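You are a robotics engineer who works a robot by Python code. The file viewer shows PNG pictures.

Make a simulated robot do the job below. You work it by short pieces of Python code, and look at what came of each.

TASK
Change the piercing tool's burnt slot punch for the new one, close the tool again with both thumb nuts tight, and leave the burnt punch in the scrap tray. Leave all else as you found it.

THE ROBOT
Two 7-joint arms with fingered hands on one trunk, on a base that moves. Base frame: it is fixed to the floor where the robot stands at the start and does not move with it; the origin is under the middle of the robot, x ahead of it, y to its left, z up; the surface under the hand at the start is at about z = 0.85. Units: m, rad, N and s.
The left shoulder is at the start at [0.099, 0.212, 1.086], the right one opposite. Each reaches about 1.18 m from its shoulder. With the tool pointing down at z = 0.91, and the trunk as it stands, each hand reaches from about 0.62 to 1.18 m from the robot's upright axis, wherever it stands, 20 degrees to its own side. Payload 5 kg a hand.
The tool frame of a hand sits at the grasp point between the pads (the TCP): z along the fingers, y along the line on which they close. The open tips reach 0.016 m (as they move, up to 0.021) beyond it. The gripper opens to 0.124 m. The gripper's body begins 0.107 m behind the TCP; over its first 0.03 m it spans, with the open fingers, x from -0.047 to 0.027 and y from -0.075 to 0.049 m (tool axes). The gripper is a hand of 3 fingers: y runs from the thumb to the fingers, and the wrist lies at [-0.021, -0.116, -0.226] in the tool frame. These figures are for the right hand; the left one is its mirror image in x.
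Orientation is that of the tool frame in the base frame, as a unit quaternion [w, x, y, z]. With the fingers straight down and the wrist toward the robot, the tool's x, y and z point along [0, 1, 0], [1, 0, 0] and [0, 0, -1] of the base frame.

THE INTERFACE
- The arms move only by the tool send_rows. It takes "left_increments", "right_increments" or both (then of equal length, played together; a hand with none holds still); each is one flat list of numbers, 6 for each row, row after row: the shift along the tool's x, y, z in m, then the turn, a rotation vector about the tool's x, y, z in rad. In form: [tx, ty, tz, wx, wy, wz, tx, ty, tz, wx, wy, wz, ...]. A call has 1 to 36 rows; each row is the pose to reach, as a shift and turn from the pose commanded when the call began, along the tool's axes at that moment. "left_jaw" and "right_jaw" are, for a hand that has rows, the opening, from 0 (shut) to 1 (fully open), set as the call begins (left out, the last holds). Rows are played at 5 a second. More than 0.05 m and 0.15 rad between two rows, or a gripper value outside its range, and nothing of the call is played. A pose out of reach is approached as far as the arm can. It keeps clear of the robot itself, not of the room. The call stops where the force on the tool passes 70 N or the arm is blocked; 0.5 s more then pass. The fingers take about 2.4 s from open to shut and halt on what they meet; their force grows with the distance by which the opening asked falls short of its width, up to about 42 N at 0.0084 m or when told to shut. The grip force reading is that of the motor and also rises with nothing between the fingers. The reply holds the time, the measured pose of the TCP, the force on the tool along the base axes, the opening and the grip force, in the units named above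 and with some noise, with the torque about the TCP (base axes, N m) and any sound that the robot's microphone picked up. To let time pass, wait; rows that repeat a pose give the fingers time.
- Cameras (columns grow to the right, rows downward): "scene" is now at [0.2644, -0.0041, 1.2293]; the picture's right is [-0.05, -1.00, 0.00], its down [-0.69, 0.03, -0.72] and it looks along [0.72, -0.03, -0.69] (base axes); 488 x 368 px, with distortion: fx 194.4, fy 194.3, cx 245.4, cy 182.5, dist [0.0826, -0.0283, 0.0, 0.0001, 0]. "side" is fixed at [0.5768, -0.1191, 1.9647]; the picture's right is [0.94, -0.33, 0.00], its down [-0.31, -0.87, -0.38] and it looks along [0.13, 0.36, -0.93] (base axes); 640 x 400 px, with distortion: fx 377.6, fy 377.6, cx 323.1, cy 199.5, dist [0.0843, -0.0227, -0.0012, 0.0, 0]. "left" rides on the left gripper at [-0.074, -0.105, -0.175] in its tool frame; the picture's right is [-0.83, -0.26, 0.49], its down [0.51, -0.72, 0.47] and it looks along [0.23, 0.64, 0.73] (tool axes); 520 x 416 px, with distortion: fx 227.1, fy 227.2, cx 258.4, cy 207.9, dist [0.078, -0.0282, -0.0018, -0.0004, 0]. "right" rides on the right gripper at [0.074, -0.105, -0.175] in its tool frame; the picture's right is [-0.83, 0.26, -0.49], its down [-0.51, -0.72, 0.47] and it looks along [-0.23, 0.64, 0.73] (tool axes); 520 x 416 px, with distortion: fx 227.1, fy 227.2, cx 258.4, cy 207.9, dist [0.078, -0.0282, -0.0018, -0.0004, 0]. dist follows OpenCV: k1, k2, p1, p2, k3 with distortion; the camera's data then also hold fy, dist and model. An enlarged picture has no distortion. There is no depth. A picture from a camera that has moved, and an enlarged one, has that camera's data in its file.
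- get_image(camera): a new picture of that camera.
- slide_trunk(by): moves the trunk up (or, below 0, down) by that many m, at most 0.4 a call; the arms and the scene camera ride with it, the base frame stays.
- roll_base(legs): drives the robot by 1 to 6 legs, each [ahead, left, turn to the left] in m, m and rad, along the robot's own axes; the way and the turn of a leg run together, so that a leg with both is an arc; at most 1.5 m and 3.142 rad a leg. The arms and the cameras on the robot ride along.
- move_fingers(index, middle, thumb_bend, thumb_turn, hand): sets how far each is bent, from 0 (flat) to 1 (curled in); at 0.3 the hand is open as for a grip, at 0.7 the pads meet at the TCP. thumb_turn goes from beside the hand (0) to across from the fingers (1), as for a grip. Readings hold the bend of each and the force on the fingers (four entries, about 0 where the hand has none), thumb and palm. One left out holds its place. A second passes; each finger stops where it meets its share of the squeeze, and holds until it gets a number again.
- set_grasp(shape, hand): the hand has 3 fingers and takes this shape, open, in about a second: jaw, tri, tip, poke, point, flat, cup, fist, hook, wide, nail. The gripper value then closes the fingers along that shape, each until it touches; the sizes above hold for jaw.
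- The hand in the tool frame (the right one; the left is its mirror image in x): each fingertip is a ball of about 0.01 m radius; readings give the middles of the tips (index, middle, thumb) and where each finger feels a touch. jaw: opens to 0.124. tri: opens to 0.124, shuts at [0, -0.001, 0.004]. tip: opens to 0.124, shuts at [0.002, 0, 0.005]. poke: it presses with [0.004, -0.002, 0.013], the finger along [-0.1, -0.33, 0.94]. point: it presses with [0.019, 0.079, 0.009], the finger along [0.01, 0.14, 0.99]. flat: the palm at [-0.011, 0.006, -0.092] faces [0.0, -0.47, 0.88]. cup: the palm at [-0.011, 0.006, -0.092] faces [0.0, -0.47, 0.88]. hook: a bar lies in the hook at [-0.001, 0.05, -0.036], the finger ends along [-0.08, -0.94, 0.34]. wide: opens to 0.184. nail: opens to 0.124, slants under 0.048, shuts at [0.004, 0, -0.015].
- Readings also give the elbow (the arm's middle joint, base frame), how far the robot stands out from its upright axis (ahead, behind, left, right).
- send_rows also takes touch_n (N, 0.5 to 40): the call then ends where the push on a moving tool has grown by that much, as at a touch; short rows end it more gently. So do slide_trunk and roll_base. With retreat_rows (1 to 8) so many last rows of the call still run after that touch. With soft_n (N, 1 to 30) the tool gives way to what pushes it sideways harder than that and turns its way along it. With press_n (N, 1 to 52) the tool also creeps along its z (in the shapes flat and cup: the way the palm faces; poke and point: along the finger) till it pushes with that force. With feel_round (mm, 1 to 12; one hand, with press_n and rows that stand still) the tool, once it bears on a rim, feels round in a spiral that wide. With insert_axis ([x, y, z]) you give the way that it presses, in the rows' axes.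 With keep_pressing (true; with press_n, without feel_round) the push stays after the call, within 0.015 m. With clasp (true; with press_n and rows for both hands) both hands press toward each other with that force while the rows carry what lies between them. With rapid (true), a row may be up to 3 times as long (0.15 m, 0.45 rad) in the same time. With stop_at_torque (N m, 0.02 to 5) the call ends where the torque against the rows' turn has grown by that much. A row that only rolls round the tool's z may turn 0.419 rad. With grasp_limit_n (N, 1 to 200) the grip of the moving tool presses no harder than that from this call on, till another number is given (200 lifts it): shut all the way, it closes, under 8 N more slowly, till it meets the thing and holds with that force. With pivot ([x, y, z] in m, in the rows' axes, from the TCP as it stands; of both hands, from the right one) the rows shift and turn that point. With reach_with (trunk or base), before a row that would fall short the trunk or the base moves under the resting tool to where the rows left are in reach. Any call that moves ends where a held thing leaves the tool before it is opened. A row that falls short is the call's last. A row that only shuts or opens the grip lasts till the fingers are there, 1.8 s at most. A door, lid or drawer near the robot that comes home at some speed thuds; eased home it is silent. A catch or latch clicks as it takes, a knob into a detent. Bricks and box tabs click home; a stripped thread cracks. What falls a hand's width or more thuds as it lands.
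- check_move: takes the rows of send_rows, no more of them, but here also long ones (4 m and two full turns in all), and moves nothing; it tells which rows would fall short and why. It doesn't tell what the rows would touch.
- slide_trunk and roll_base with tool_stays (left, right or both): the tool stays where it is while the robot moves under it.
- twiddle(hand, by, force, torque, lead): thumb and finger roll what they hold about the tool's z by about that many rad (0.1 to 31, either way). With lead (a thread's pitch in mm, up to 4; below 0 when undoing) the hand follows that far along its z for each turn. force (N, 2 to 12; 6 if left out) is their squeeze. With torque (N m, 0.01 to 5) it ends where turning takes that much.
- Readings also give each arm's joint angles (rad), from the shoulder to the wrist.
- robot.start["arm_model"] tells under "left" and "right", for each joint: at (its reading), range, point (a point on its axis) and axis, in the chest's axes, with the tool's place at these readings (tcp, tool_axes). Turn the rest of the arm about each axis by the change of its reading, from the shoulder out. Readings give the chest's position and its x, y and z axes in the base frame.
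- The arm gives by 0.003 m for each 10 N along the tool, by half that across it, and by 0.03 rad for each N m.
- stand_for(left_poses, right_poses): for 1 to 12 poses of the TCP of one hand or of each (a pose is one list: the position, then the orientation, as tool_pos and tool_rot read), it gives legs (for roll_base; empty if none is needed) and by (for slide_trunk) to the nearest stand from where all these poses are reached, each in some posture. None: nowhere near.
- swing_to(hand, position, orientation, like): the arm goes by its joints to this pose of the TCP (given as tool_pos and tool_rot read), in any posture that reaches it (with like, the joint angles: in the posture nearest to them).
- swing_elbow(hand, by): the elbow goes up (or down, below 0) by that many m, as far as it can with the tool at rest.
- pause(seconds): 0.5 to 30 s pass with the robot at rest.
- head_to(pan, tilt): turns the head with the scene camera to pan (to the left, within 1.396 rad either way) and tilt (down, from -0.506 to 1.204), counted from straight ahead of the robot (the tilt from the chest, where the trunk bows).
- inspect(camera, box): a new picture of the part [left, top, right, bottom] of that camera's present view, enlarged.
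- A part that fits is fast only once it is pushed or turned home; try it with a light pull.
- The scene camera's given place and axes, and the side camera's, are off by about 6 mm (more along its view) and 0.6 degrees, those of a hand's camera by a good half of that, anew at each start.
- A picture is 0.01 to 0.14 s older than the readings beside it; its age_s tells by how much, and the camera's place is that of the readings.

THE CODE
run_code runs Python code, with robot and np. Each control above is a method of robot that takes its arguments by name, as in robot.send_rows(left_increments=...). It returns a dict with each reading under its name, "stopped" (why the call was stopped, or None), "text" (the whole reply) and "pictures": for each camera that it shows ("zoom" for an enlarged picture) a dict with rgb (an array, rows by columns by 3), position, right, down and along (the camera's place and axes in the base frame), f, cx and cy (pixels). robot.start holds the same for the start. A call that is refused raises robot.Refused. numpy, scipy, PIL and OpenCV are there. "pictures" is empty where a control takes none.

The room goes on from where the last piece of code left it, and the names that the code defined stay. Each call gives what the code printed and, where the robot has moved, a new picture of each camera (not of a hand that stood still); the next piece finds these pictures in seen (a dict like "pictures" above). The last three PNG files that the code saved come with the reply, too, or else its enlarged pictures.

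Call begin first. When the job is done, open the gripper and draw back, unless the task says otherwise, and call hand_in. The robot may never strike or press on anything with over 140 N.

Request:
begin()

```text
The code runs in /workdir/runs/start0.
time_s: 0.0
left_tool_pos: [0.5073, 0.4261, 1.0106]
left_tool_rot: [0.001, 0.706, 0.708, 0.0]
left_ft_force: [-0.3, -0.5, 0.7]
left_moment: [-0.02, 0.01, 0.02]
left_finger_gap: 0.1238
left_finger_force: 0.1
left_shape: jaw
left_bend: [0.3, 0.3, 0.3, 0.97]
left_finger forces: [0.0, 0.0, 0.1, 0.1, 0.1, 0.0]
left_fingertips: [[-0.0095, 0.0709, 0.0042], [0.0161, 0.0708, 0.0046], [0.0004, -0.0723, 0.0018]]
left_joint angles: [0.496, 1.314, 0.728, 2.393, 1.396, -1.656, 0.639]
left_elbow: [0.1133, 0.6785, 0.9889]
right_tool_pos: [0.6891, -0.0481, 1.0792]
right_tool_rot: [0.0, 0.707, 0.707, 0.0]
right_ft_force: [0.2, 0.9, 1.1]
right_moment: [0.0, -0.02, -0.01]
right_finger_gap: 0.1236
right_finger_force: 0.1
right_shape: jaw
right_bend: [0.3, 0.3, 0.3, 0.97]
right_finger forces: [0.1, 0.0, 0.0, 0.1, 0.0, 0.1]
right_fingertips: [[0.0083, 0.0703, 0.0041], [-0.0163, 0.0709, 0.0056], [0.0003, -0.0716, 0.0021]]
right_joint angles: [2.073, 0.532, -0.897, 2.046, 1.04, -2.011, 1.164]
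right_elbow: [0.5259, -0.4306, 1.0536]
trunk travel left (down, up): [-0.275, 0.288]
robot x, y, heading: [-0.0039, -0.0019, -0.0]
stands out: [0.785, 0.297, 0.77, 0.522]
chest position: [0.083, -0.0004, 1.0976]
chest axes: [[0.8074, 0.0, -0.59], [0.0, 1.0, 0.0], [0.59, 0.0, 0.8074]]
head pan, tilt: [-0.047, 0.761]
at 0 s; pictures: scene, right, left, side
```

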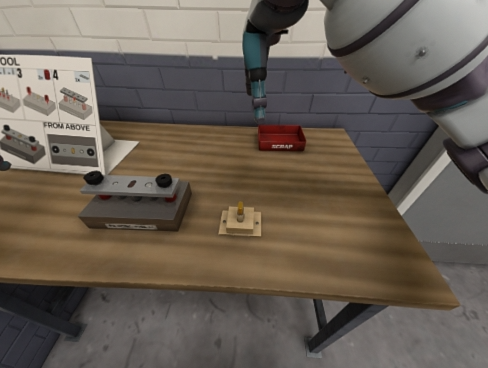

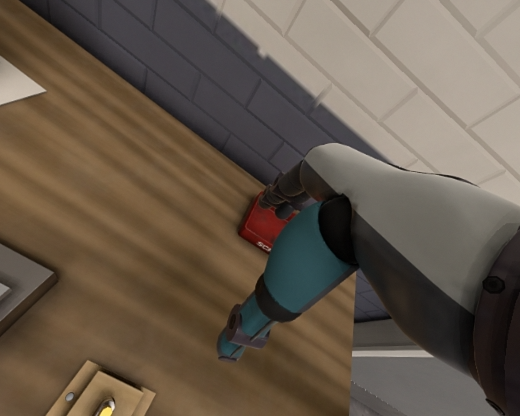

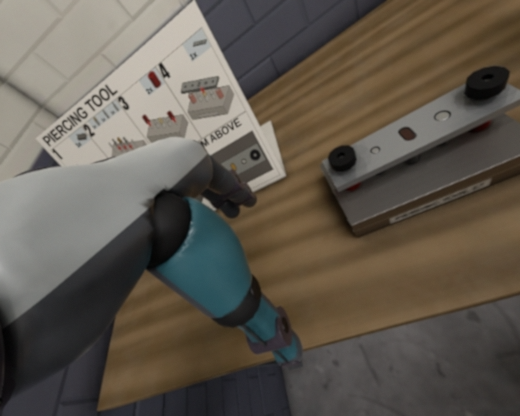

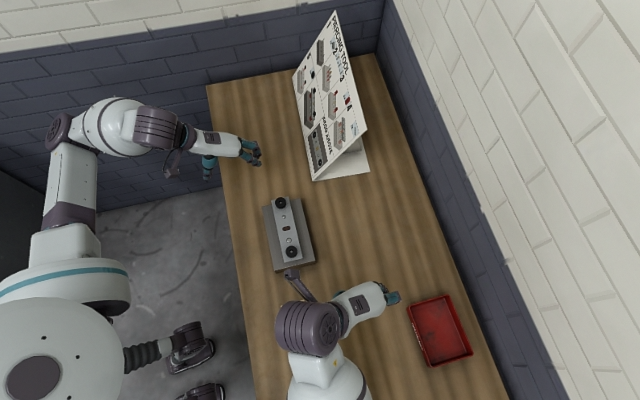

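```python
from PIL import Image
import json
print(robot.start.keys())
def save(p,name,scale=1):
    im=Image.fromarray(p['rgb'].astype(np.uint8))
    if scale!=1: im=im.resize((int(im.width*scale),int(im.height*scale)),Image.LANCZOS)
    im.save(name)
r=robot.inspect(camera='scene',box=[70,150,200,245]); save(r['pictures']['zoom'],'a.png')
print({k:v for k,v in r['pictures']['zoom'].items() if k!='rgb'}, r['pictures']['zoom']['rgb'].shape)
r=robot.inspect(camera='scene',box=[200,185,282,247]); save(r['pictures']['zoom'],'b.png')
r=robot.inspect(camera='side',box=[240,180,340,280]); save(r['pictures']['zoom'],'c.png')
print(robot.start['arm_model'])
```

```text
dict_keys(['stopped', 'text', 'time_s', 'left_tool_pos', 'left_tool_rot', 'left_ft_force', 'left_moment', 'left_finger_gap', 'left_finger_force', 'left_shape', 'left_bend', 'left_finger forces', 'left_fingertips', 'left_joint angles', 'left_elbow', 'right_tool_pos', 'right_tool_rot', 'right_ft_force', 'right_moment', 'right_finger_gap', 'right_finger_force', 'right_shape', 'right_bend', 'right_finger forces', 'right_fingertips', 'right_joint angles', 'right_elbow', 'trunk travel left (down, up)', 'robot x, y, heading', 'stands out', 'chest position', 'chest axes', 'head pan, tilt', 'pictures', 'arm_model'])
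{'position': array([ 0.2644, -0.0041,  1.2293]), 'right': array([-0.0473, -0.9989,  0.    ]), 'down': array([-0.6887,  0.0326, -0.7244]), 'along': array([ 0.7235, -0.0343, -0.6894]), 'f': 769.6, 'cx': 664.6, 'cy': 127.8, 'age_s': 0.118} (372, 488, 3)
{'left': {'at': [0.49498, 1.31371, 0.72798, 2.3932, 1.39574, -1.65597, 0.63827], 'range': [[-1.15192, 2.96706], [-0.40143, 2.56563], [-2.56563, 2.56563], [0.03491, 2.51327], [-2.86234, 2.86234], [-2.00713, 2.00713], [-3.00197, 3.00197]], 'point': [[0.02, 0.1279, 0.0], [0.02, 0.2117, 0.0], [0.0373, 0.3505, -0.0321], [0.0904, 0.6805, -0.074], [0.1239, 0.6247, 0.0565], [0.1691, 0.4464, 0.2939], [0.2217, 0.4464, 0.2779]], 'axis': [[0.0, -1.0, 0.0], [0.88, 0.0, 0.4751], [-0.1208, -0.9671, 0.2238], [0.9284, -0.1899, -0.3193], [-0.1505, 0.5936, -0.7906], [-0.1727, -0.8032, -0.5702], [-0.9571, 0.0001, 0.2898]], 'slides': [False, False, False, False, False, False, False], 'tcp': [0.3956, 0.4251, 0.1801], 'tool_axes': [[0.0001, 1.0, -0.0001], [0.8074, 0.0, 0.59], [0.59, -0.0001, -0.8074]]}, 'right': {'at': [2.07432, 0.53302, -0.89727, 2.04535, 1.04022, -2.0101, 1.16344], 'range': [[-1.15192, 2.96706], [-0.40143, 2.56563], [-2.56563, 2.56563], [0.03491, 2.51327], [-2.86234, 2.86234], [-2.00713, 2.00713], [-3.00197, 3.00197]], 'point': [[0.02, -0.128, 0.0], [0.02, -0.2117, 0.0], [0.1283, -0.2847, 0.0596], [0.3826, -0.4307, 0.2253], [0.3646, -0.3184, 0.3166], [0.2737, -0.0689, 0.4567], [0.3263, -0.0689, 0.4408]], 'axis': [[0.0, -1.0, 0.0], [0.4825, 0.0, -0.8759], [0.7544, -0.5082, 0.4155], [-0.6548, -0.5372, 0.5316], [-0.303, 0.831, 0.4666], [0.266, -0.3964, 0.8787], [0.9571, -0.0001, -0.2897]], 'slides': [False, False, False, False, False, False, False], 'tcp': [0.5002, -0.0476, 0.343], 'tool_axes': [[0.0001, 1.0, 0.0001], [0.8074, -0.0002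, 0.59], [0.59, 0.0, -0.8074]]}}
at 0 s; pictures: a.png, b.png, c.png
```

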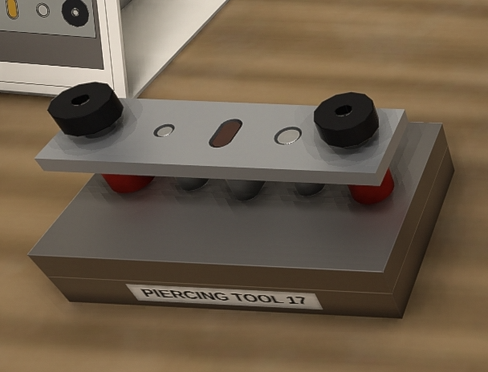

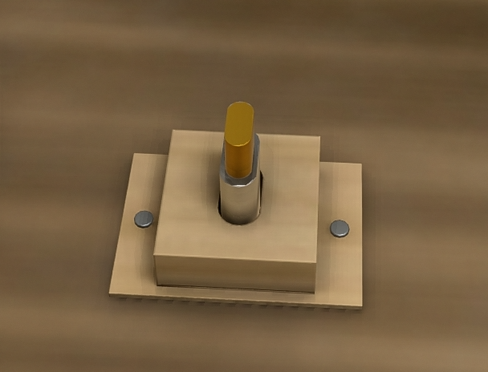

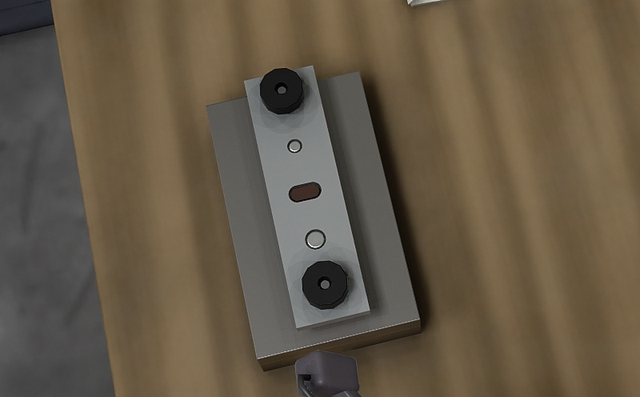

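```python
r=robot.head_to(pan=0.65,tilt=0.5)
r=robot.get_image(camera='scene'); save(r['pictures']['scene'],'a.png',2)
r=robot.inspect(camera='side',box=[270,0,400,190]); save(r['pictures']['zoom'],'c.png')
```

```text
at 1 s; pictures: scene, side, a.png, c.png
```

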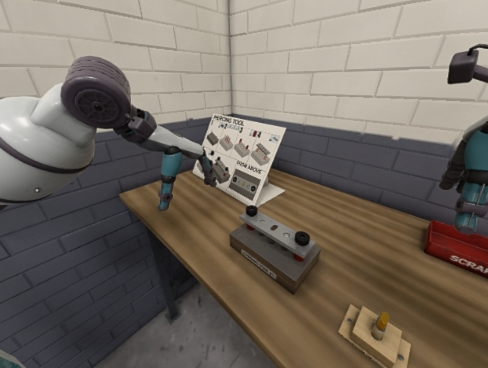

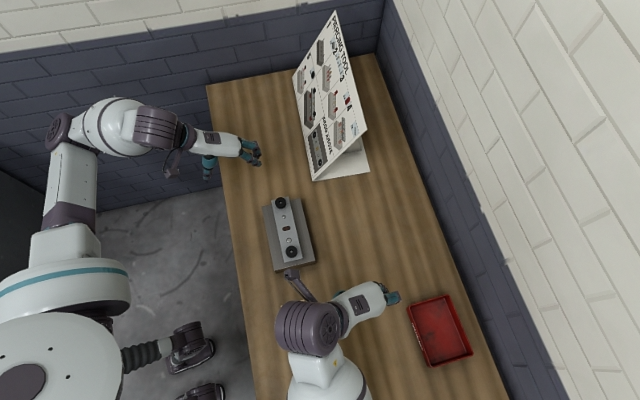

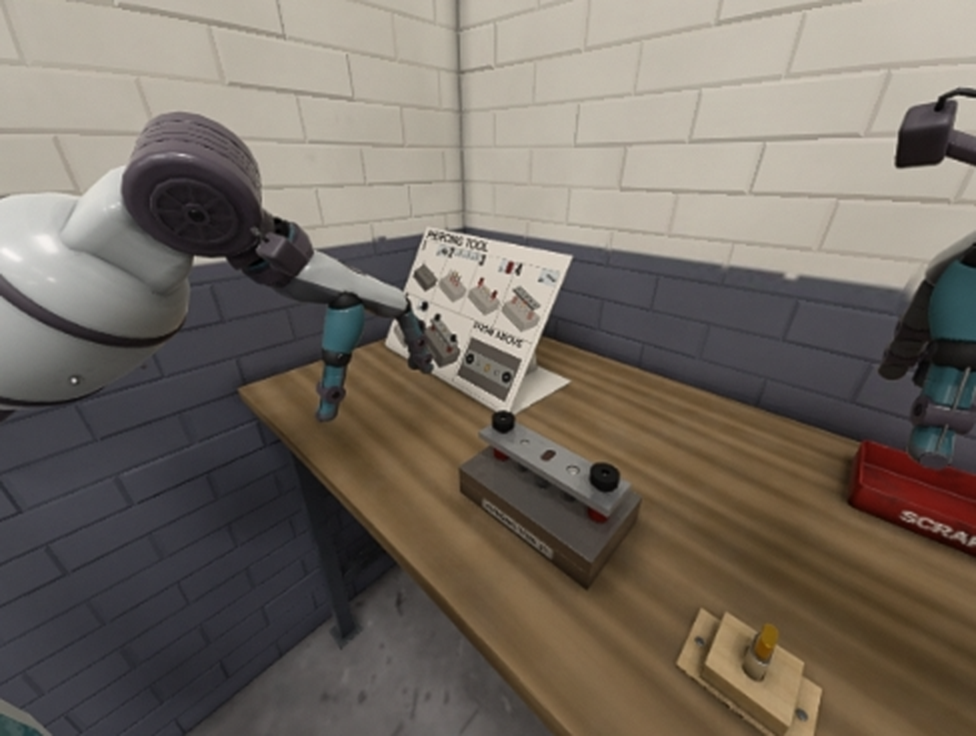

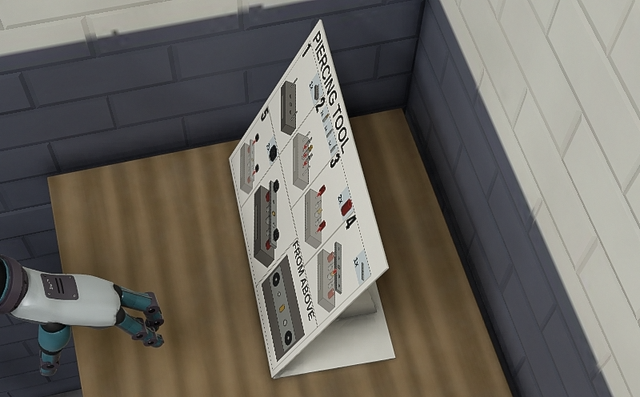

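```python
from scipy.spatial.transform import Rotation as Rot
import cv2
def q2R(q): return Rot.from_quat([q[1],q[2],q[3],q[0]]).as_matrix()
def R2q(R):
    q=Rot.from_matrix(R).as_quat(); return [float(q[3]),float(q[0]),float(q[1]),float(q[2])]
last=dict(robot.start)
cmd={}
def upd(r):
    global last
    last.update({k:v for k,v in r.items()})
    return r
def meas(h): return np.array(last[h+'_tool_pos'],float), q2R(last[h+'_tool_rot'])
def state():
    return upd(robot.pause(seconds=0.5))
def rows_to(p0,R0,p1,R1,step=0.03,astep=0.1,n=None):
    d=R0.T@(np.array(p1)-p0); w=Rot.from_matrix(R0.T@R1).as_rotvec()
    if n is None: n=int(max(1,np.ceil(np.linalg.norm(d)/step),np.ceil(np.linalg.norm(w)/astep)))
    return [list(np.r_[d*(i+1)/n,w*(i+1)/n]) for i in range(n)]
def flat(rows): return [float(x) for r in rows for x in r]
def brief(r,h):
    print(h,'pos',r[h+'_tool_pos'],'rot',r[h+'_tool_rot'],'F',r[h+'_ft_force'],'M',r[h+'_moment'],'gap',r[h+'_finger_gap'],'gf',r[h+'_finger_force'],'stopped',r['stopped'])
def goto(h,p,R=None,step=0.03,astep=0.1,jaw=None,quiet=False,hold=0,**kw):
    p0,R0=meas(h)
    if R is None: R=R0
    rows=rows_to(p0,R0,p,R,step,astep)
    if len(rows)+hold>36: rows=rows_to(p0,R0,p,R,n=36-hold)
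    rows=rows+[rows[-1]]*hold
    a={h+'_increments':flat(rows)}
    if jaw is not None: a[h+'_jaw']=jaw
    a.update(kw)
    r=upd(robot.send_rows(**a))
    if not quiet: brief(r,h)
    return r
def Rz(a): return Rot.from_rotvec([0,0,a]).as_matrix()
R_down=np.array([[0,1,0],[1,0,0],[0,0,-1]],float).T
def Rd(deg): return Rz(np.radians(deg))@R_down
r=goto('left',[0.5073,0.4261,1.13],R_down)
print(r['text'])
r=robot.inspect(camera='scene',box=[185,105,305,215]); save(r['pictures']['zoom'],'a.png',2)
```

```text
left pos [0.5091, 0.4261, 1.1283] rot [0.001, 0.706, 0.708, 0.0] F [-0.1, -0.7, 0.4] M [-0.02, 0.02, 0.01] gap 0.1238 gf 0.0 stopped None
time_s: 2.8
left_tool_pos: [0.5091, 0.4261, 1.1283]
left_tool_rot: [0.001, 0.706, 0.708, 0.0]
left_ft_force: [-0.1, -0.7, 0.4]
left_moment: [-0.02, 0.02, 0.01]
left_finger_gap: 0.1238
left_finger_force: 0.0
left_shape: jaw
left_bend: [0.3, 0.3, 0.3, 0.97]
left_finger forces: [0.0, 0.0, 0.1, 0.0, 0.0, 0.0]
left_fingertips: [[-0.0095, 0.0709, 0.0042], [0.0161, 0.0708, 0.0046], [0.0004, -0.0723, 0.0018]]
left_joint angles: [0.609, 1.548, 0.771, 2.253, 1.621, -1.663, 0.668]
left_elbow: [0.1255, 0.6933, 1.1012]
right_tool_pos: [0.6893, -0.0477, 1.079]
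right_tool_rot: [0.0, 0.707, 0.707, 0.0]
right_ft_force: [0.0, -0.3, -0.2]
right_moment: [-0.05, -0.01, -0.01]
right_finger_gap: 0.1236
right_finger_force: 0.0
right_shape: jaw
right_bend: [0.3, 0.3, 0.3, 0.97]
right_finger forces: [0.0, 0.0, 0.0, 0.0, 0.0, 0.0]
right_fingertips: [[0.0083, 0.0703, 0.0041], [-0.0163, 0.0709, 0.0056], [0.0003, -0.0716, 0.0021]]
right_joint angles: [2.073, 0.532, -0.897, 2.046, 1.04, -2.011, 1.164]
right_elbow: [0.5259, -0.4306, 1.0536]
left joints allow a turn about the tool's z of: [3.491, -2.618]
trunk travel left (down, up): [-0.275, 0.288]
robot x, y, heading: [-0.0039, -0.0019, -0.0]
stands out: [0.785, 0.297, 0.772, 0.522]
chest position: [0.0832, 0.0, 1.0975]
chest axes: [[0.8073, -0.0001, -0.5902], [0.0, 1.0, -0.0003], [0.5902, 0.0003, 0.8073]]
head pan, tilt: [0.649, 0.499]
at 3 s; pictures: scene, left, side, a.png
```

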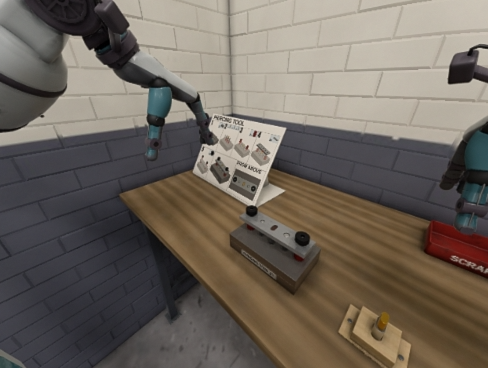

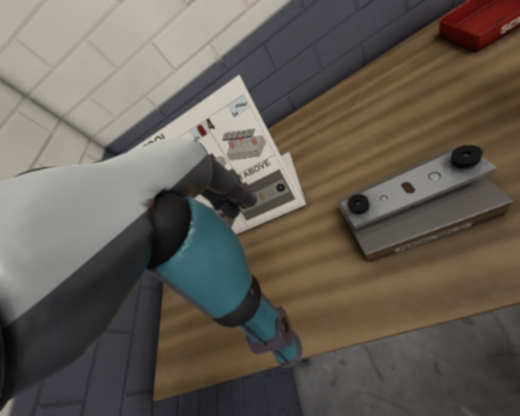

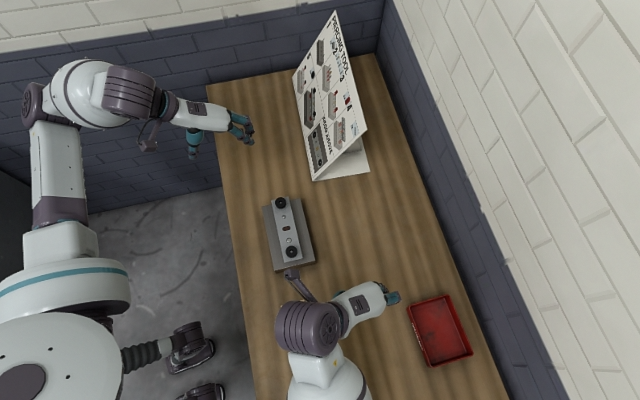

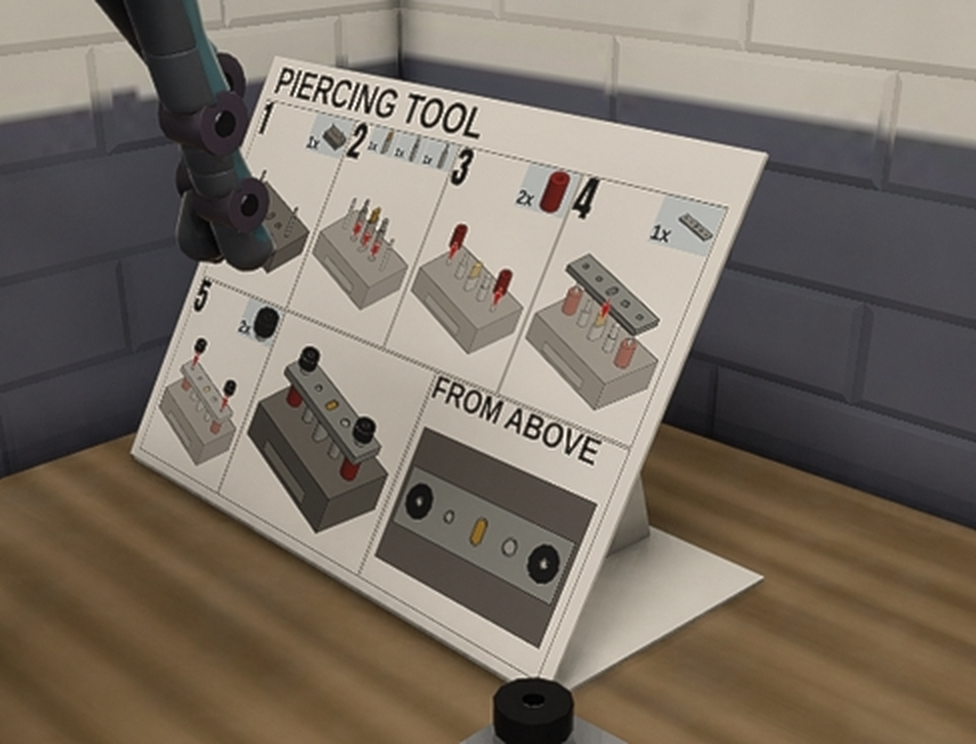

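```python
def ray(p,u,v):
    x=(u-p['cx'])/p['f']; y=(v-p['cy'])/p.get('fy',p['f'])
    if 'dist' in p and p['dist'] is not None:
        xy=cv2.undistortPoints(np.array([[[x,y]]],float),np.eye(3),np.array(p['dist'],float)).ravel(); x,y=xy
    d=np.array(p['right'])*x+np.array(p['down'])*y+np.array(p['along'])
    return np.array(p['position'],float),d/np.linalg.norm(d)
def onz(p,u,v,z):
    o,d=ray(p,u,v); return o+d*(z-o[2])/d[2]
def proj(p,X):
    d=np.array(X,float)-p['position']; x=d@p['right']/(d@p['along']); y=d@p['down']/(d@p['along'])
    if 'dist' in p and p['dist'] is not None:
        k=p['dist']; r2=x*x+y*y; f=1+k[0]*r2+k[1]*r2*r2+k[4]*r2**3
        x,y=x*f+2*k[2]*x*y+k[3]*(r2+2*x*x), y*f+k[2]*(r2+2*y*y)+2*k[3]*x*y
    return np.array([p['cx']+p['f']*x,p['cy']+p.get('fy',p['f'])*y])
def tri(obs):
    A=np.zeros((3,3));b=np.zeros(3);L=[]
    for p,u,v in obs:
        o,d=ray(p,u,v);M=np.eye(3)-np.outer(d,d);A+=M;b+=M@o;L.append((M,o))
    X=np.linalg.solve(A,b); return X,[round(float(np.linalg.norm(M@(X-o))),4) for M,o in L]
np.set_printoptions(precision=4,suppress=True)
S=robot.start['pictures']
print({k:v for k,v in S['scene'].items() if k!='rgb'})
print('nutL',tri([(S['scene'],93,175),(S['side'],280,202),(S['left'],342,155)]))
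print('nutR',tri([(S['scene'],163,178),(S['side'],291,252),(S['left'],487,77)]))
print('slot',tri([(S['scene'],132,184),(S['side'],286,228),(S['left'],407,133)]))
print('newp',tri([(S['scene'],240,204),(seen['scene'],385,316)]))
print('tray',tri([(S['scene'],259,150),(S['side'],408,302)]))
for uv in [(206,85),(375,54)]: print(onz(S['side'],*uv,0.85))
r=goto('left',[0.52,0.45,1.08],Rd(35))
```

```text
{'position': array([ 0.2644, -0.0041,  1.2293]), 'right': array([-0.0473, -0.9989,  0.    ]), 'down': array([-0.6887,  0.0326, -0.7244]), 'along': array([ 0.7235, -0.0343, -0.6894]), 'f': 194.4, 'cx': 245.4, 'cy': 182.5, 'fy': 194.3, 'dist': array([ 0.0826, -0.0283,  0.    ,  0.0001,  0.    ]), 'model': 'radial', 'age_s': 0.118}
nutL (array([0.5974, 0.3007, 0.9564]), [0.0069, 0.004, 0.0067])
nutR (array([0.5823, 0.1538, 0.9568]), [0.007, 0.0017, 0.0082])
slot (array([0.59 , 0.228, 0.936]), [0.0077, 0.003, 0.008])
newp (array([ 0.5285, -0.0054,  0.9178]), [0.0011, 0.0011])
tray (array([ 0.8553, -0.0735,  0.8288]), [0.008, 0.008])
[0.482  0.8687 0.85  ]
[1.1071 0.7989 0.85  ]
left pos [0.5192, 0.4484, 1.0828] rot [-0.003, 0.463, 0.886, 0.002] F [0.4, 0.5, -0.6] M [0.01, 0.04, 0.0] gap 0.1238 gf 0.1 stopped None
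at 5 s; pictures: scene, left, side
```

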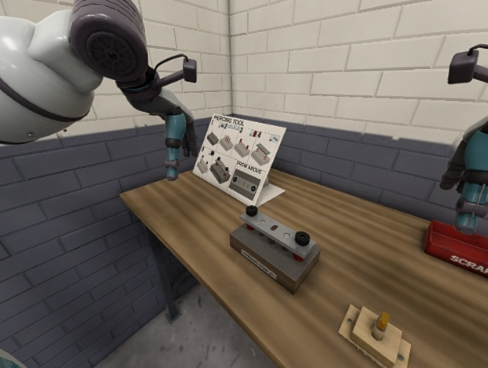

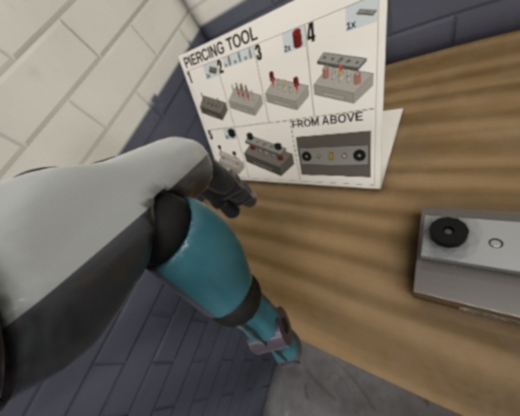

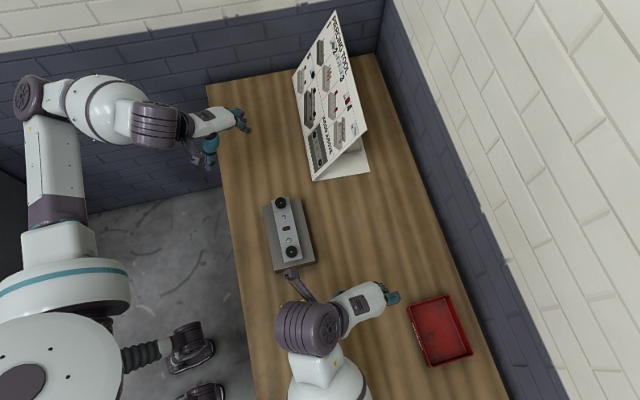

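```python
r=robot.inspect(camera='left',box=[180,20,300,130]); save(r['pictures']['zoom'],'a.png',2)
r=robot.inspect(camera='left',box=[270,0,395,115]); save(r['pictures']['zoom'],'b.png',2)
r=robot.inspect(camera='left',box=[235,100,385,195]); save(r['pictures']['zoom'],'c.png',2)
```

```text
at 5 s; pictures: a.png, b.png, c.png
```

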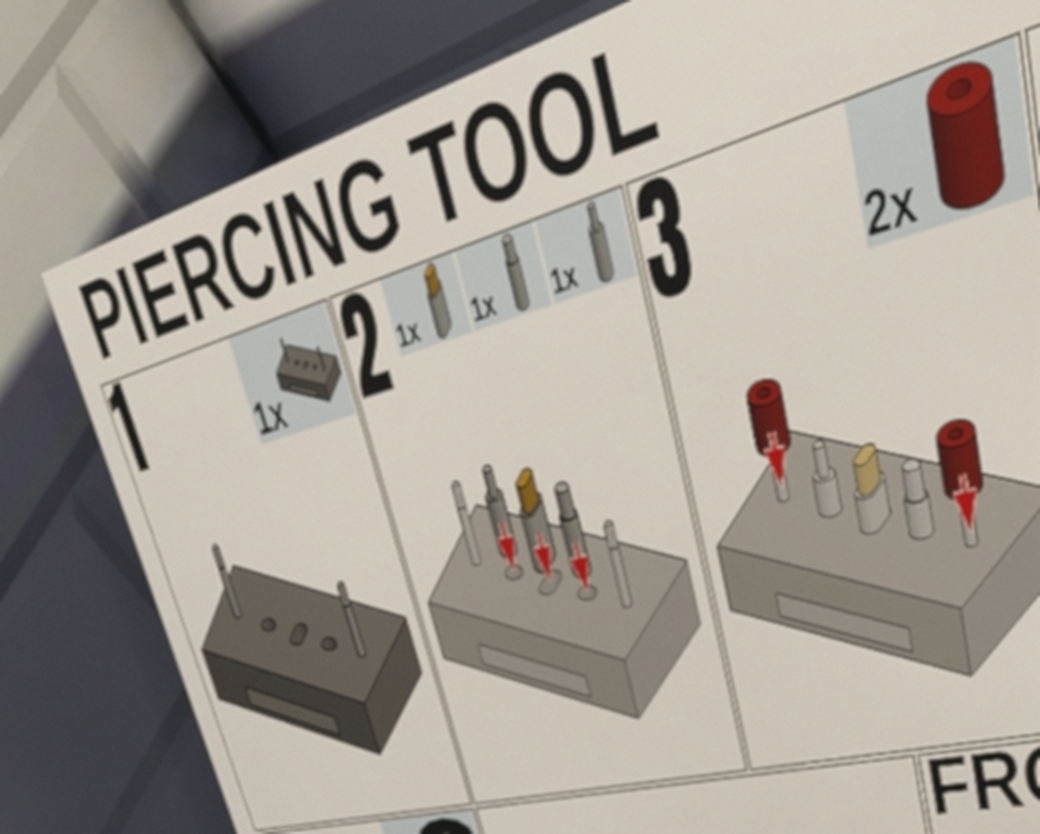

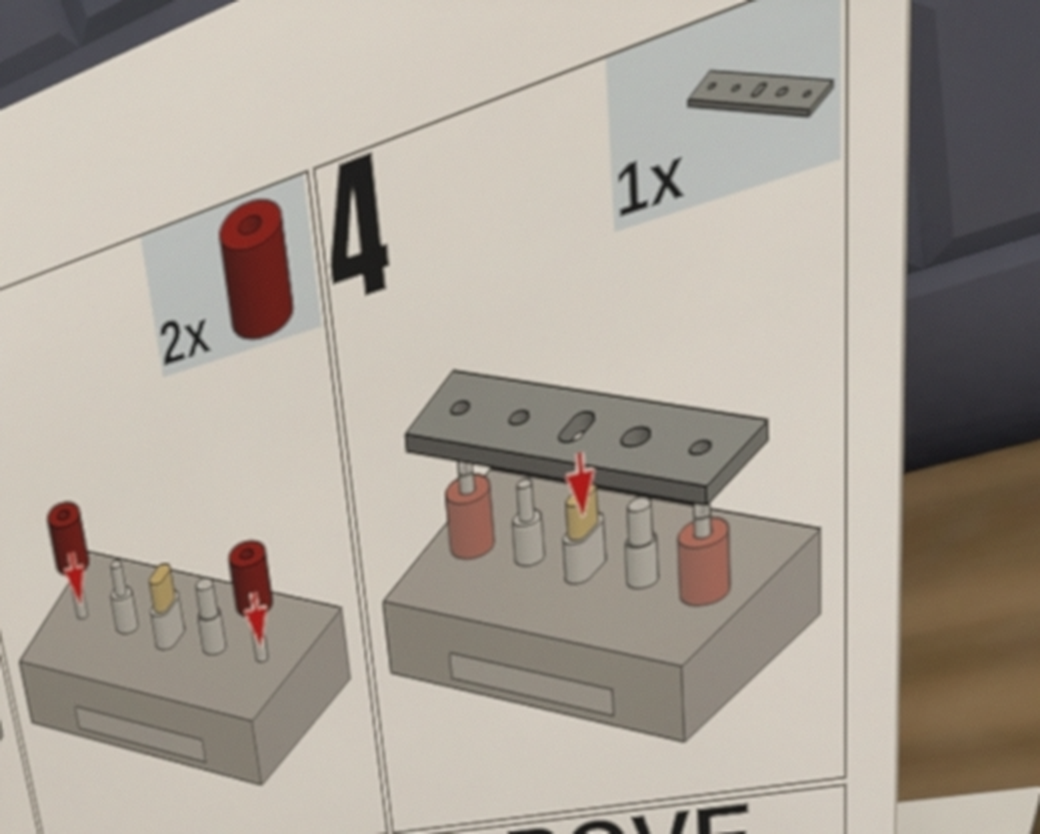

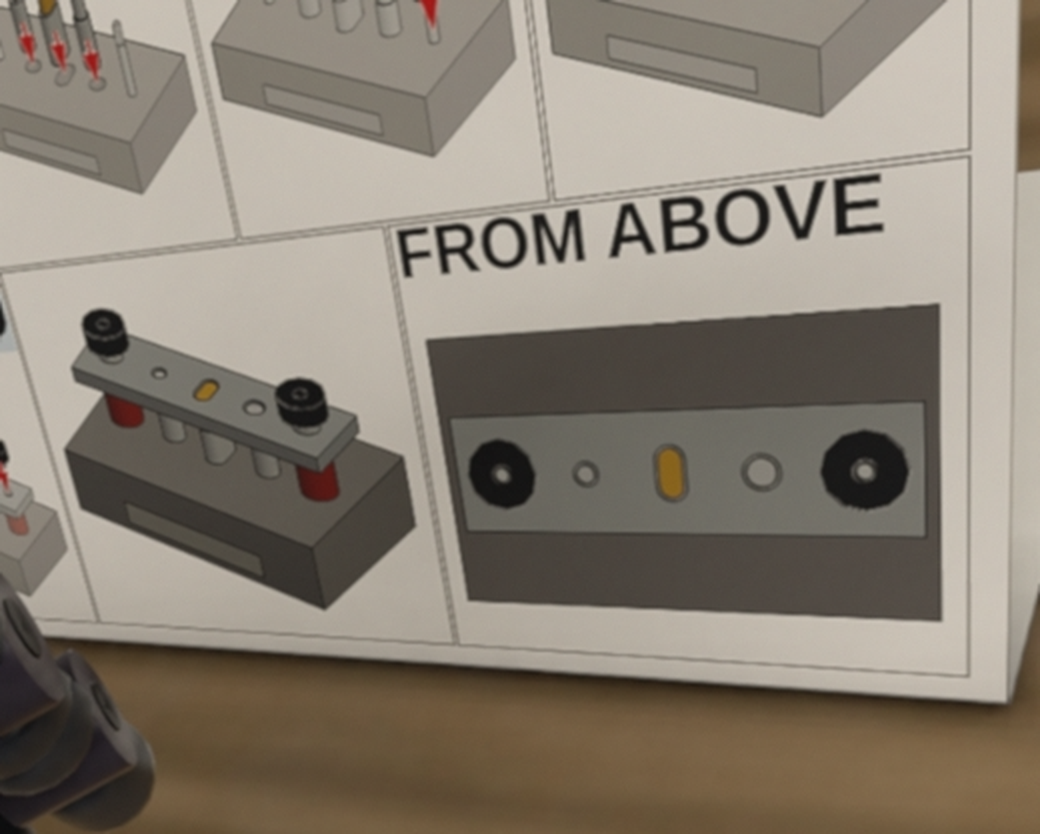

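```python
def P(p,deg): return [float(x) for x in p]+R2q(Rd(deg))
tests={'nutL':[0.597,0.30,0.95],'nutR':[0.582,0.154,0.95],'slot':[0.59,0.228,0.93],'slothi':[0.59,0.228,1.03],'new':[0.528,-0.005,0.90],'newhi':[0.528,-0.005,1.03],'tray':[0.87,-0.13,0.90]}
for h in ['left','right']:
  for deg in [-96,-6,84]:
    out=[]
    for k,p in tests.items():
        r=robot.stand_for(**{h+'_poses':[P(p,deg)]})
        out.append((k,r.get('legs'),r.get('by')))
    print(h,deg,out)
print(r['text'])
```

```text
left -96 [('nutL', [], 0.0), ('nutR', [], 0.0), ('slot', [], 0.0), ('slothi', [], 0.0), ('new', [], 0.0), ('newhi', [], 0.0), ('tray', [[0.075, -0.075, 0.0]], -0.1)]
left -6 [('nutL', [], 0.0), ('nutR', [], 0.0), ('slot', [], 0.0), ('slothi', [], 0.0), ('new', [], 0.0), ('newhi', [], 0.0), ('tray', [], 0.1)]
left 84 [('nutL', [], 0.0), ('nutR', [], 0.0), ('slot', [], 0.0), ('slothi', [], 0.0), ('new', [], 0.0), ('newhi', [], 0.1), ('tray', [[0.075, -0.075, 0.0], [0.0, 0.0, -0.262]], 0.0)]
right -96 [('nutL', [[0.075, 0.075, 0.0]], 0.0), ('nutR', [], 0.0), ('slot', [], 0.0), ('slothi', [[0.0, 0.075, 0.0]], 0.0), ('new', [], 0.0), ('newhi', [], 0.0), ('tray', [[0.075, 0.0, 0.0]], 0.0)]
right -6 [('nutL', [], 0.0), ('nutR', [], 0.0), ('slot', [], 0.0), ('slothi', [], 0.0), ('new', [], 0.0), ('newhi', [], 0.0), ('tray', [], 0.0)]
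right 84 [('nutL', [], 0.0), ('nutR', [], 0.0), ('slot', [], 0.0), ('slothi', [], 0.0), ('new', [], 0.0), ('newhi', [], 0.0), ('tray', [[0.075, 0.0, 0.0]], 0.0)]
legs: [[0.075, 0.0, 0.0]]
by: 0.0
at 5 s; pictures: scene, side
```

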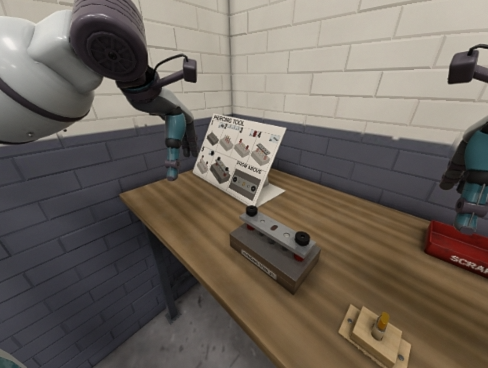

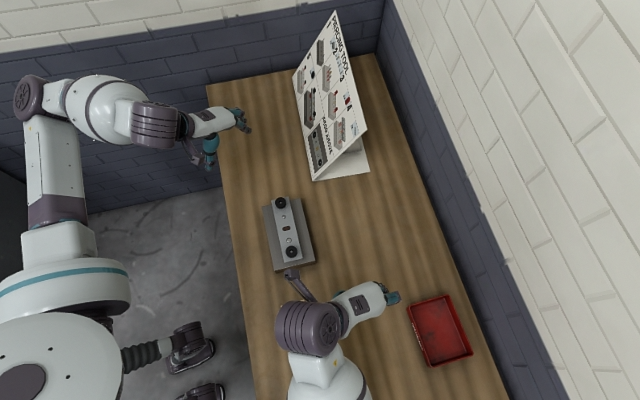

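```python
def fk(h,q):
    m=robot.start['arm_model'][h]
    R=np.eye(3);t=np.zeros(3)
    for i in range(7):
        Ri=Rot.from_rotvec(np.array(m['axis'][i])/np.linalg.norm(m['axis'][i])*(q[i]-m['at'][i])).as_matrix(); pi=np.array(m['point'][i])
        t=R@(pi-Ri@pi)+t; R=R@Ri
    C=np.array(last['chest axes']).T; c=np.array(last['chest position'])
    return C@(R@np.array(m['tcp'])+t)+c, C@R@np.array(m['tool_axes']).T
print(fk('left',last['left_joint angles']),meas('left'))
views={}
def snap(name,cam,box=None,center=None,half=None):
    if center is not None:
        p=robot.get_image(camera=cam)['pictures'][cam]
        u,v=proj(p,center); H,W=p['rgb'].shape[:2]
        hw=half; hh=half*H/W
        u=min(max(u,hw),W-hw); v=min(max(v,hh),H-hh)
        box=[int(u-hw),int(v-hh),int(u+hw),int(v+hh)]
    r=robot.inspect(camera=cam,box=box); upd({k:v for k,v in r.items() if k!='pictures'})
    p=dict(r['pictures']['zoom']); p['cam']=cam
    if cam in('left','right'): p['tool']=meas(cam)
    views[name]=p
    return p
robot.head_to(pan=0.45,tilt=0.75)
r=goto('left',[0.57,0.36,1.05],Rd(0),hold=2); print(r['left_joint angles'])
p=snap('L1','left',center=[0.59,0.228,0.93],half=130); save(p,'a.png',2)
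print({k:v for k,v in p.items() if k!='rgb'})
```

```text
(array([0.5199, 0.4485, 1.0811]), array([[-0.5722,  0.8201, -0.0037],
       [ 0.8201,  0.5722,  0.0038],
       [ 0.0052, -0.0008, -1.    ]])) (array([0.5192, 0.4484, 1.0828]), array([[-0.571 ,  0.821 , -0.0035],
       [ 0.8209,  0.571 ,  0.0063],
       [ 0.0072,  0.0008, -1.    ]]))
left pos [0.5717, 0.3605, 1.0489] rot [-0.001, 0.709, 0.706, -0.002] F [-0.8, 0.3, -0.2] M [-0.01, 0.0, 0.02] gap 0.1238 gf 0.1 stopped None
[0.429, 1.723, 0.632, 2.309, 1.499, -1.339, 0.848]
{'position': array([0.4662, 0.2879, 1.2263]), 'right': array([-0.265 , -0.8311, -0.489 ]), 'down': array([-0.7223,  0.507 , -0.4703]), 'along': array([ 0.6388,  0.2286, -0.7346]), 'f': 462.5, 'cx': 4.7, 'cy': 178.5, 'age_s': 0.116, 'cam': 'left', 'tool': (array([0.5717, 0.3605, 1.0489]), array([[ 0.0042,  1.    , -0.0042],
       [ 1.    , -0.0042, -0.0014],
       [-0.0014, -0.0042, -1.    ]]))}
at 8 s; pictures: scene, left, side, a.png
```

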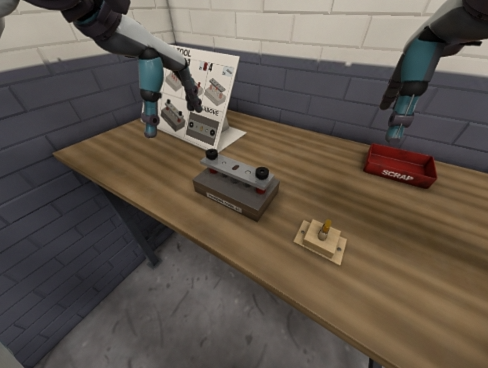

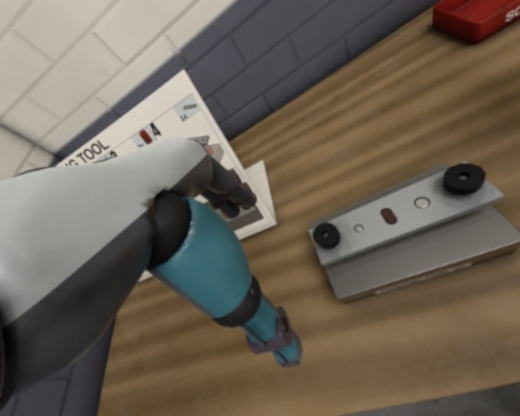

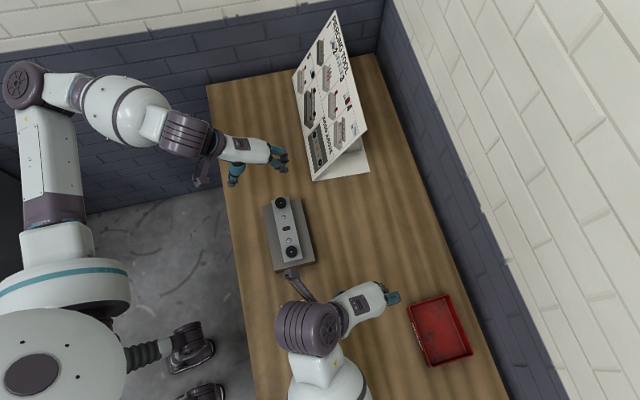

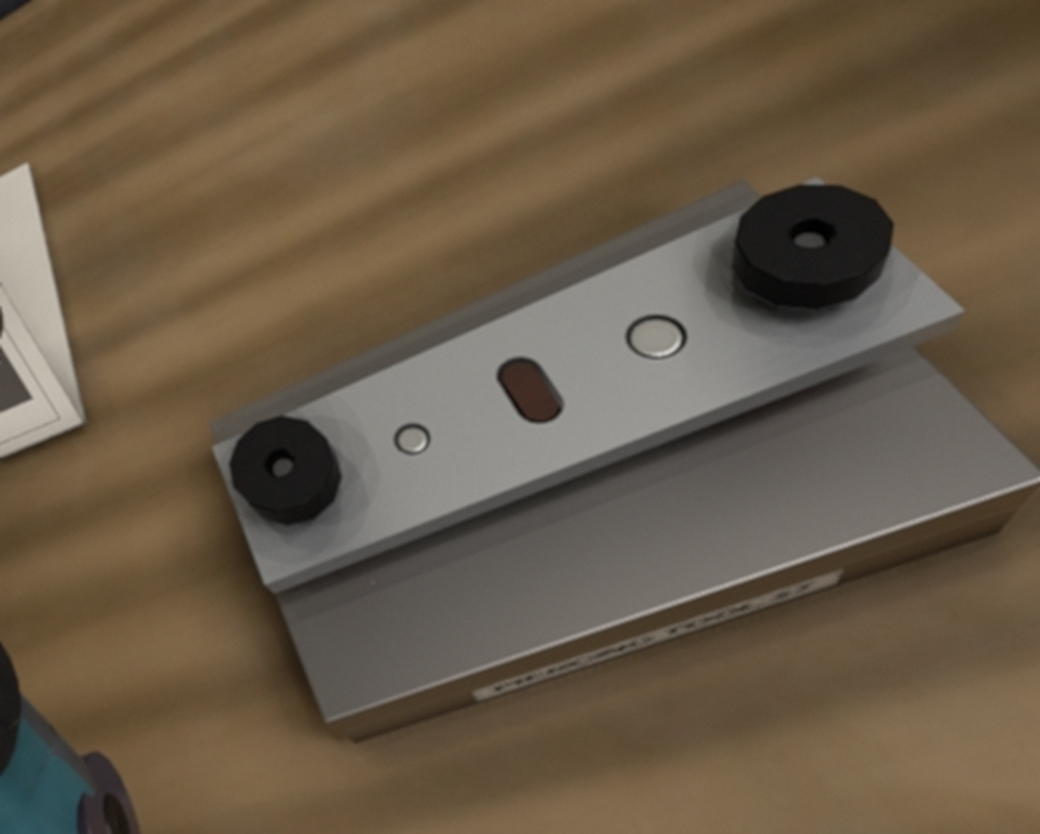

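```python
T0=np.array([0.59,0.228,0.935])
for nm,deg,off in [('L2',-45,(-0.07,0.04,0.11)),('L3',-90,(-0.07,0.04,0.11)),('L4',40,(-0.07,0.04,0.11))]:
    R=Rd(deg); p=T0-R@np.array(off)
    p0,R0=meas('left')
    c=robot.check_move(left_increments=flat(rows_to(p0,R0,p,R,n=4)))
    print(nm,p,c['text'])
```

```text
L2 [0.6112 0.3058 1.045 ] every row is in reach
left fingertips at the last pose, as now bent (base frame): [[0.654, 0.249, 1.041], [0.671, 0.267, 1.041], [0.559, 0.356, 1.043]]
L3 [0.66  0.268 1.045] every row is in reach
left fingertips at the last pose, as now bent (base frame): [[0.65, 0.197, 1.042], [0.675, 0.197, 1.041], [0.659, 0.34, 1.043]]
L4 [0.5144 0.2559 1.045 ] every row is in reach
left fingertips at the last pose, as now bent (base frame): [[0.573, 0.294, 1.041], [0.557, 0.313, 1.04], [0.458, 0.209, 1.043]]
at 8 s; pictures: scene, side
```

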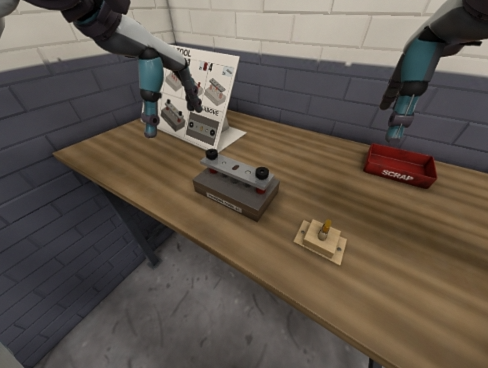

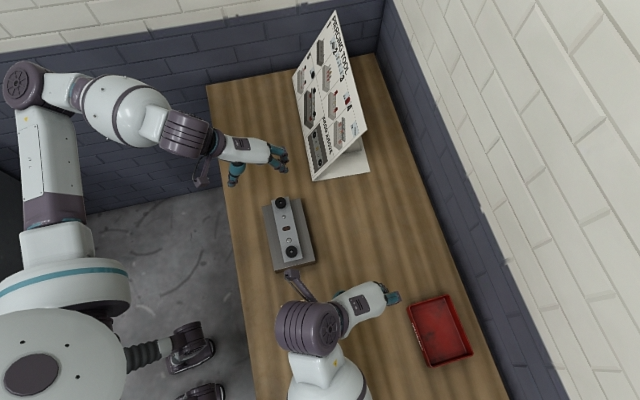

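```python
for (nm,deg,off),fn in zip([('L2',-45,(-0.07,0.04,0.11)),('L3',-90,(-0.07,0.04,0.11)),('L4',35,(-0.07,0.04,0.11))],'abc'):
    R=Rd(deg); p=T0-R@np.array(off)
    r=goto('left',p,R,hold=3); print(r['left_joint angles'],r['left_elbow'])
    v=snap(nm,'left',center=T0-[0,0,0.01],half=125); save(v,fn+'.png',2)
```

```text
left pos [0.6102, 0.3059, 1.0453] rot [0.002, 0.923, 0.384, 0.002] F [-0.4, -0.7, -1.0] M [-0.01, -0.03, -0.01] gap 0.1238 gf 0.0 stopped None
[0.194, 1.85, 0.721, 2.114, 1.972, -1.012, -0.08] [0.1867, 0.6668, 1.2192]
left pos [0.66, 0.2676, 1.0457] rot [-0.001, 1.0, -0.002, -0.001] F [-0.7, 0.0, 0.2] M [0.0, 0.01, 0.06] gap 0.1238 gf 0.0 stopped None
[-0.159, 2.1, 0.934, 1.782, 2.494, -1.215, -1.061] [0.3037, 0.6091, 1.2583]
left pos [0.5164, 0.2622, 1.0438] rot [0.004, 0.46, 0.888, 0.001] F [-0.4, -0.2, -0.9] M [-0.02, 0.0, -0.01] gap 0.1238 gf 0.1 stopped None
[0.489, 2.262, 0.555, 2.501, 1.599, -1.353, 1.866] [0.1784, 0.5712, 1.3988]
at 18 s; pictures: scene, left, side, a.png, b.png, c.png
```

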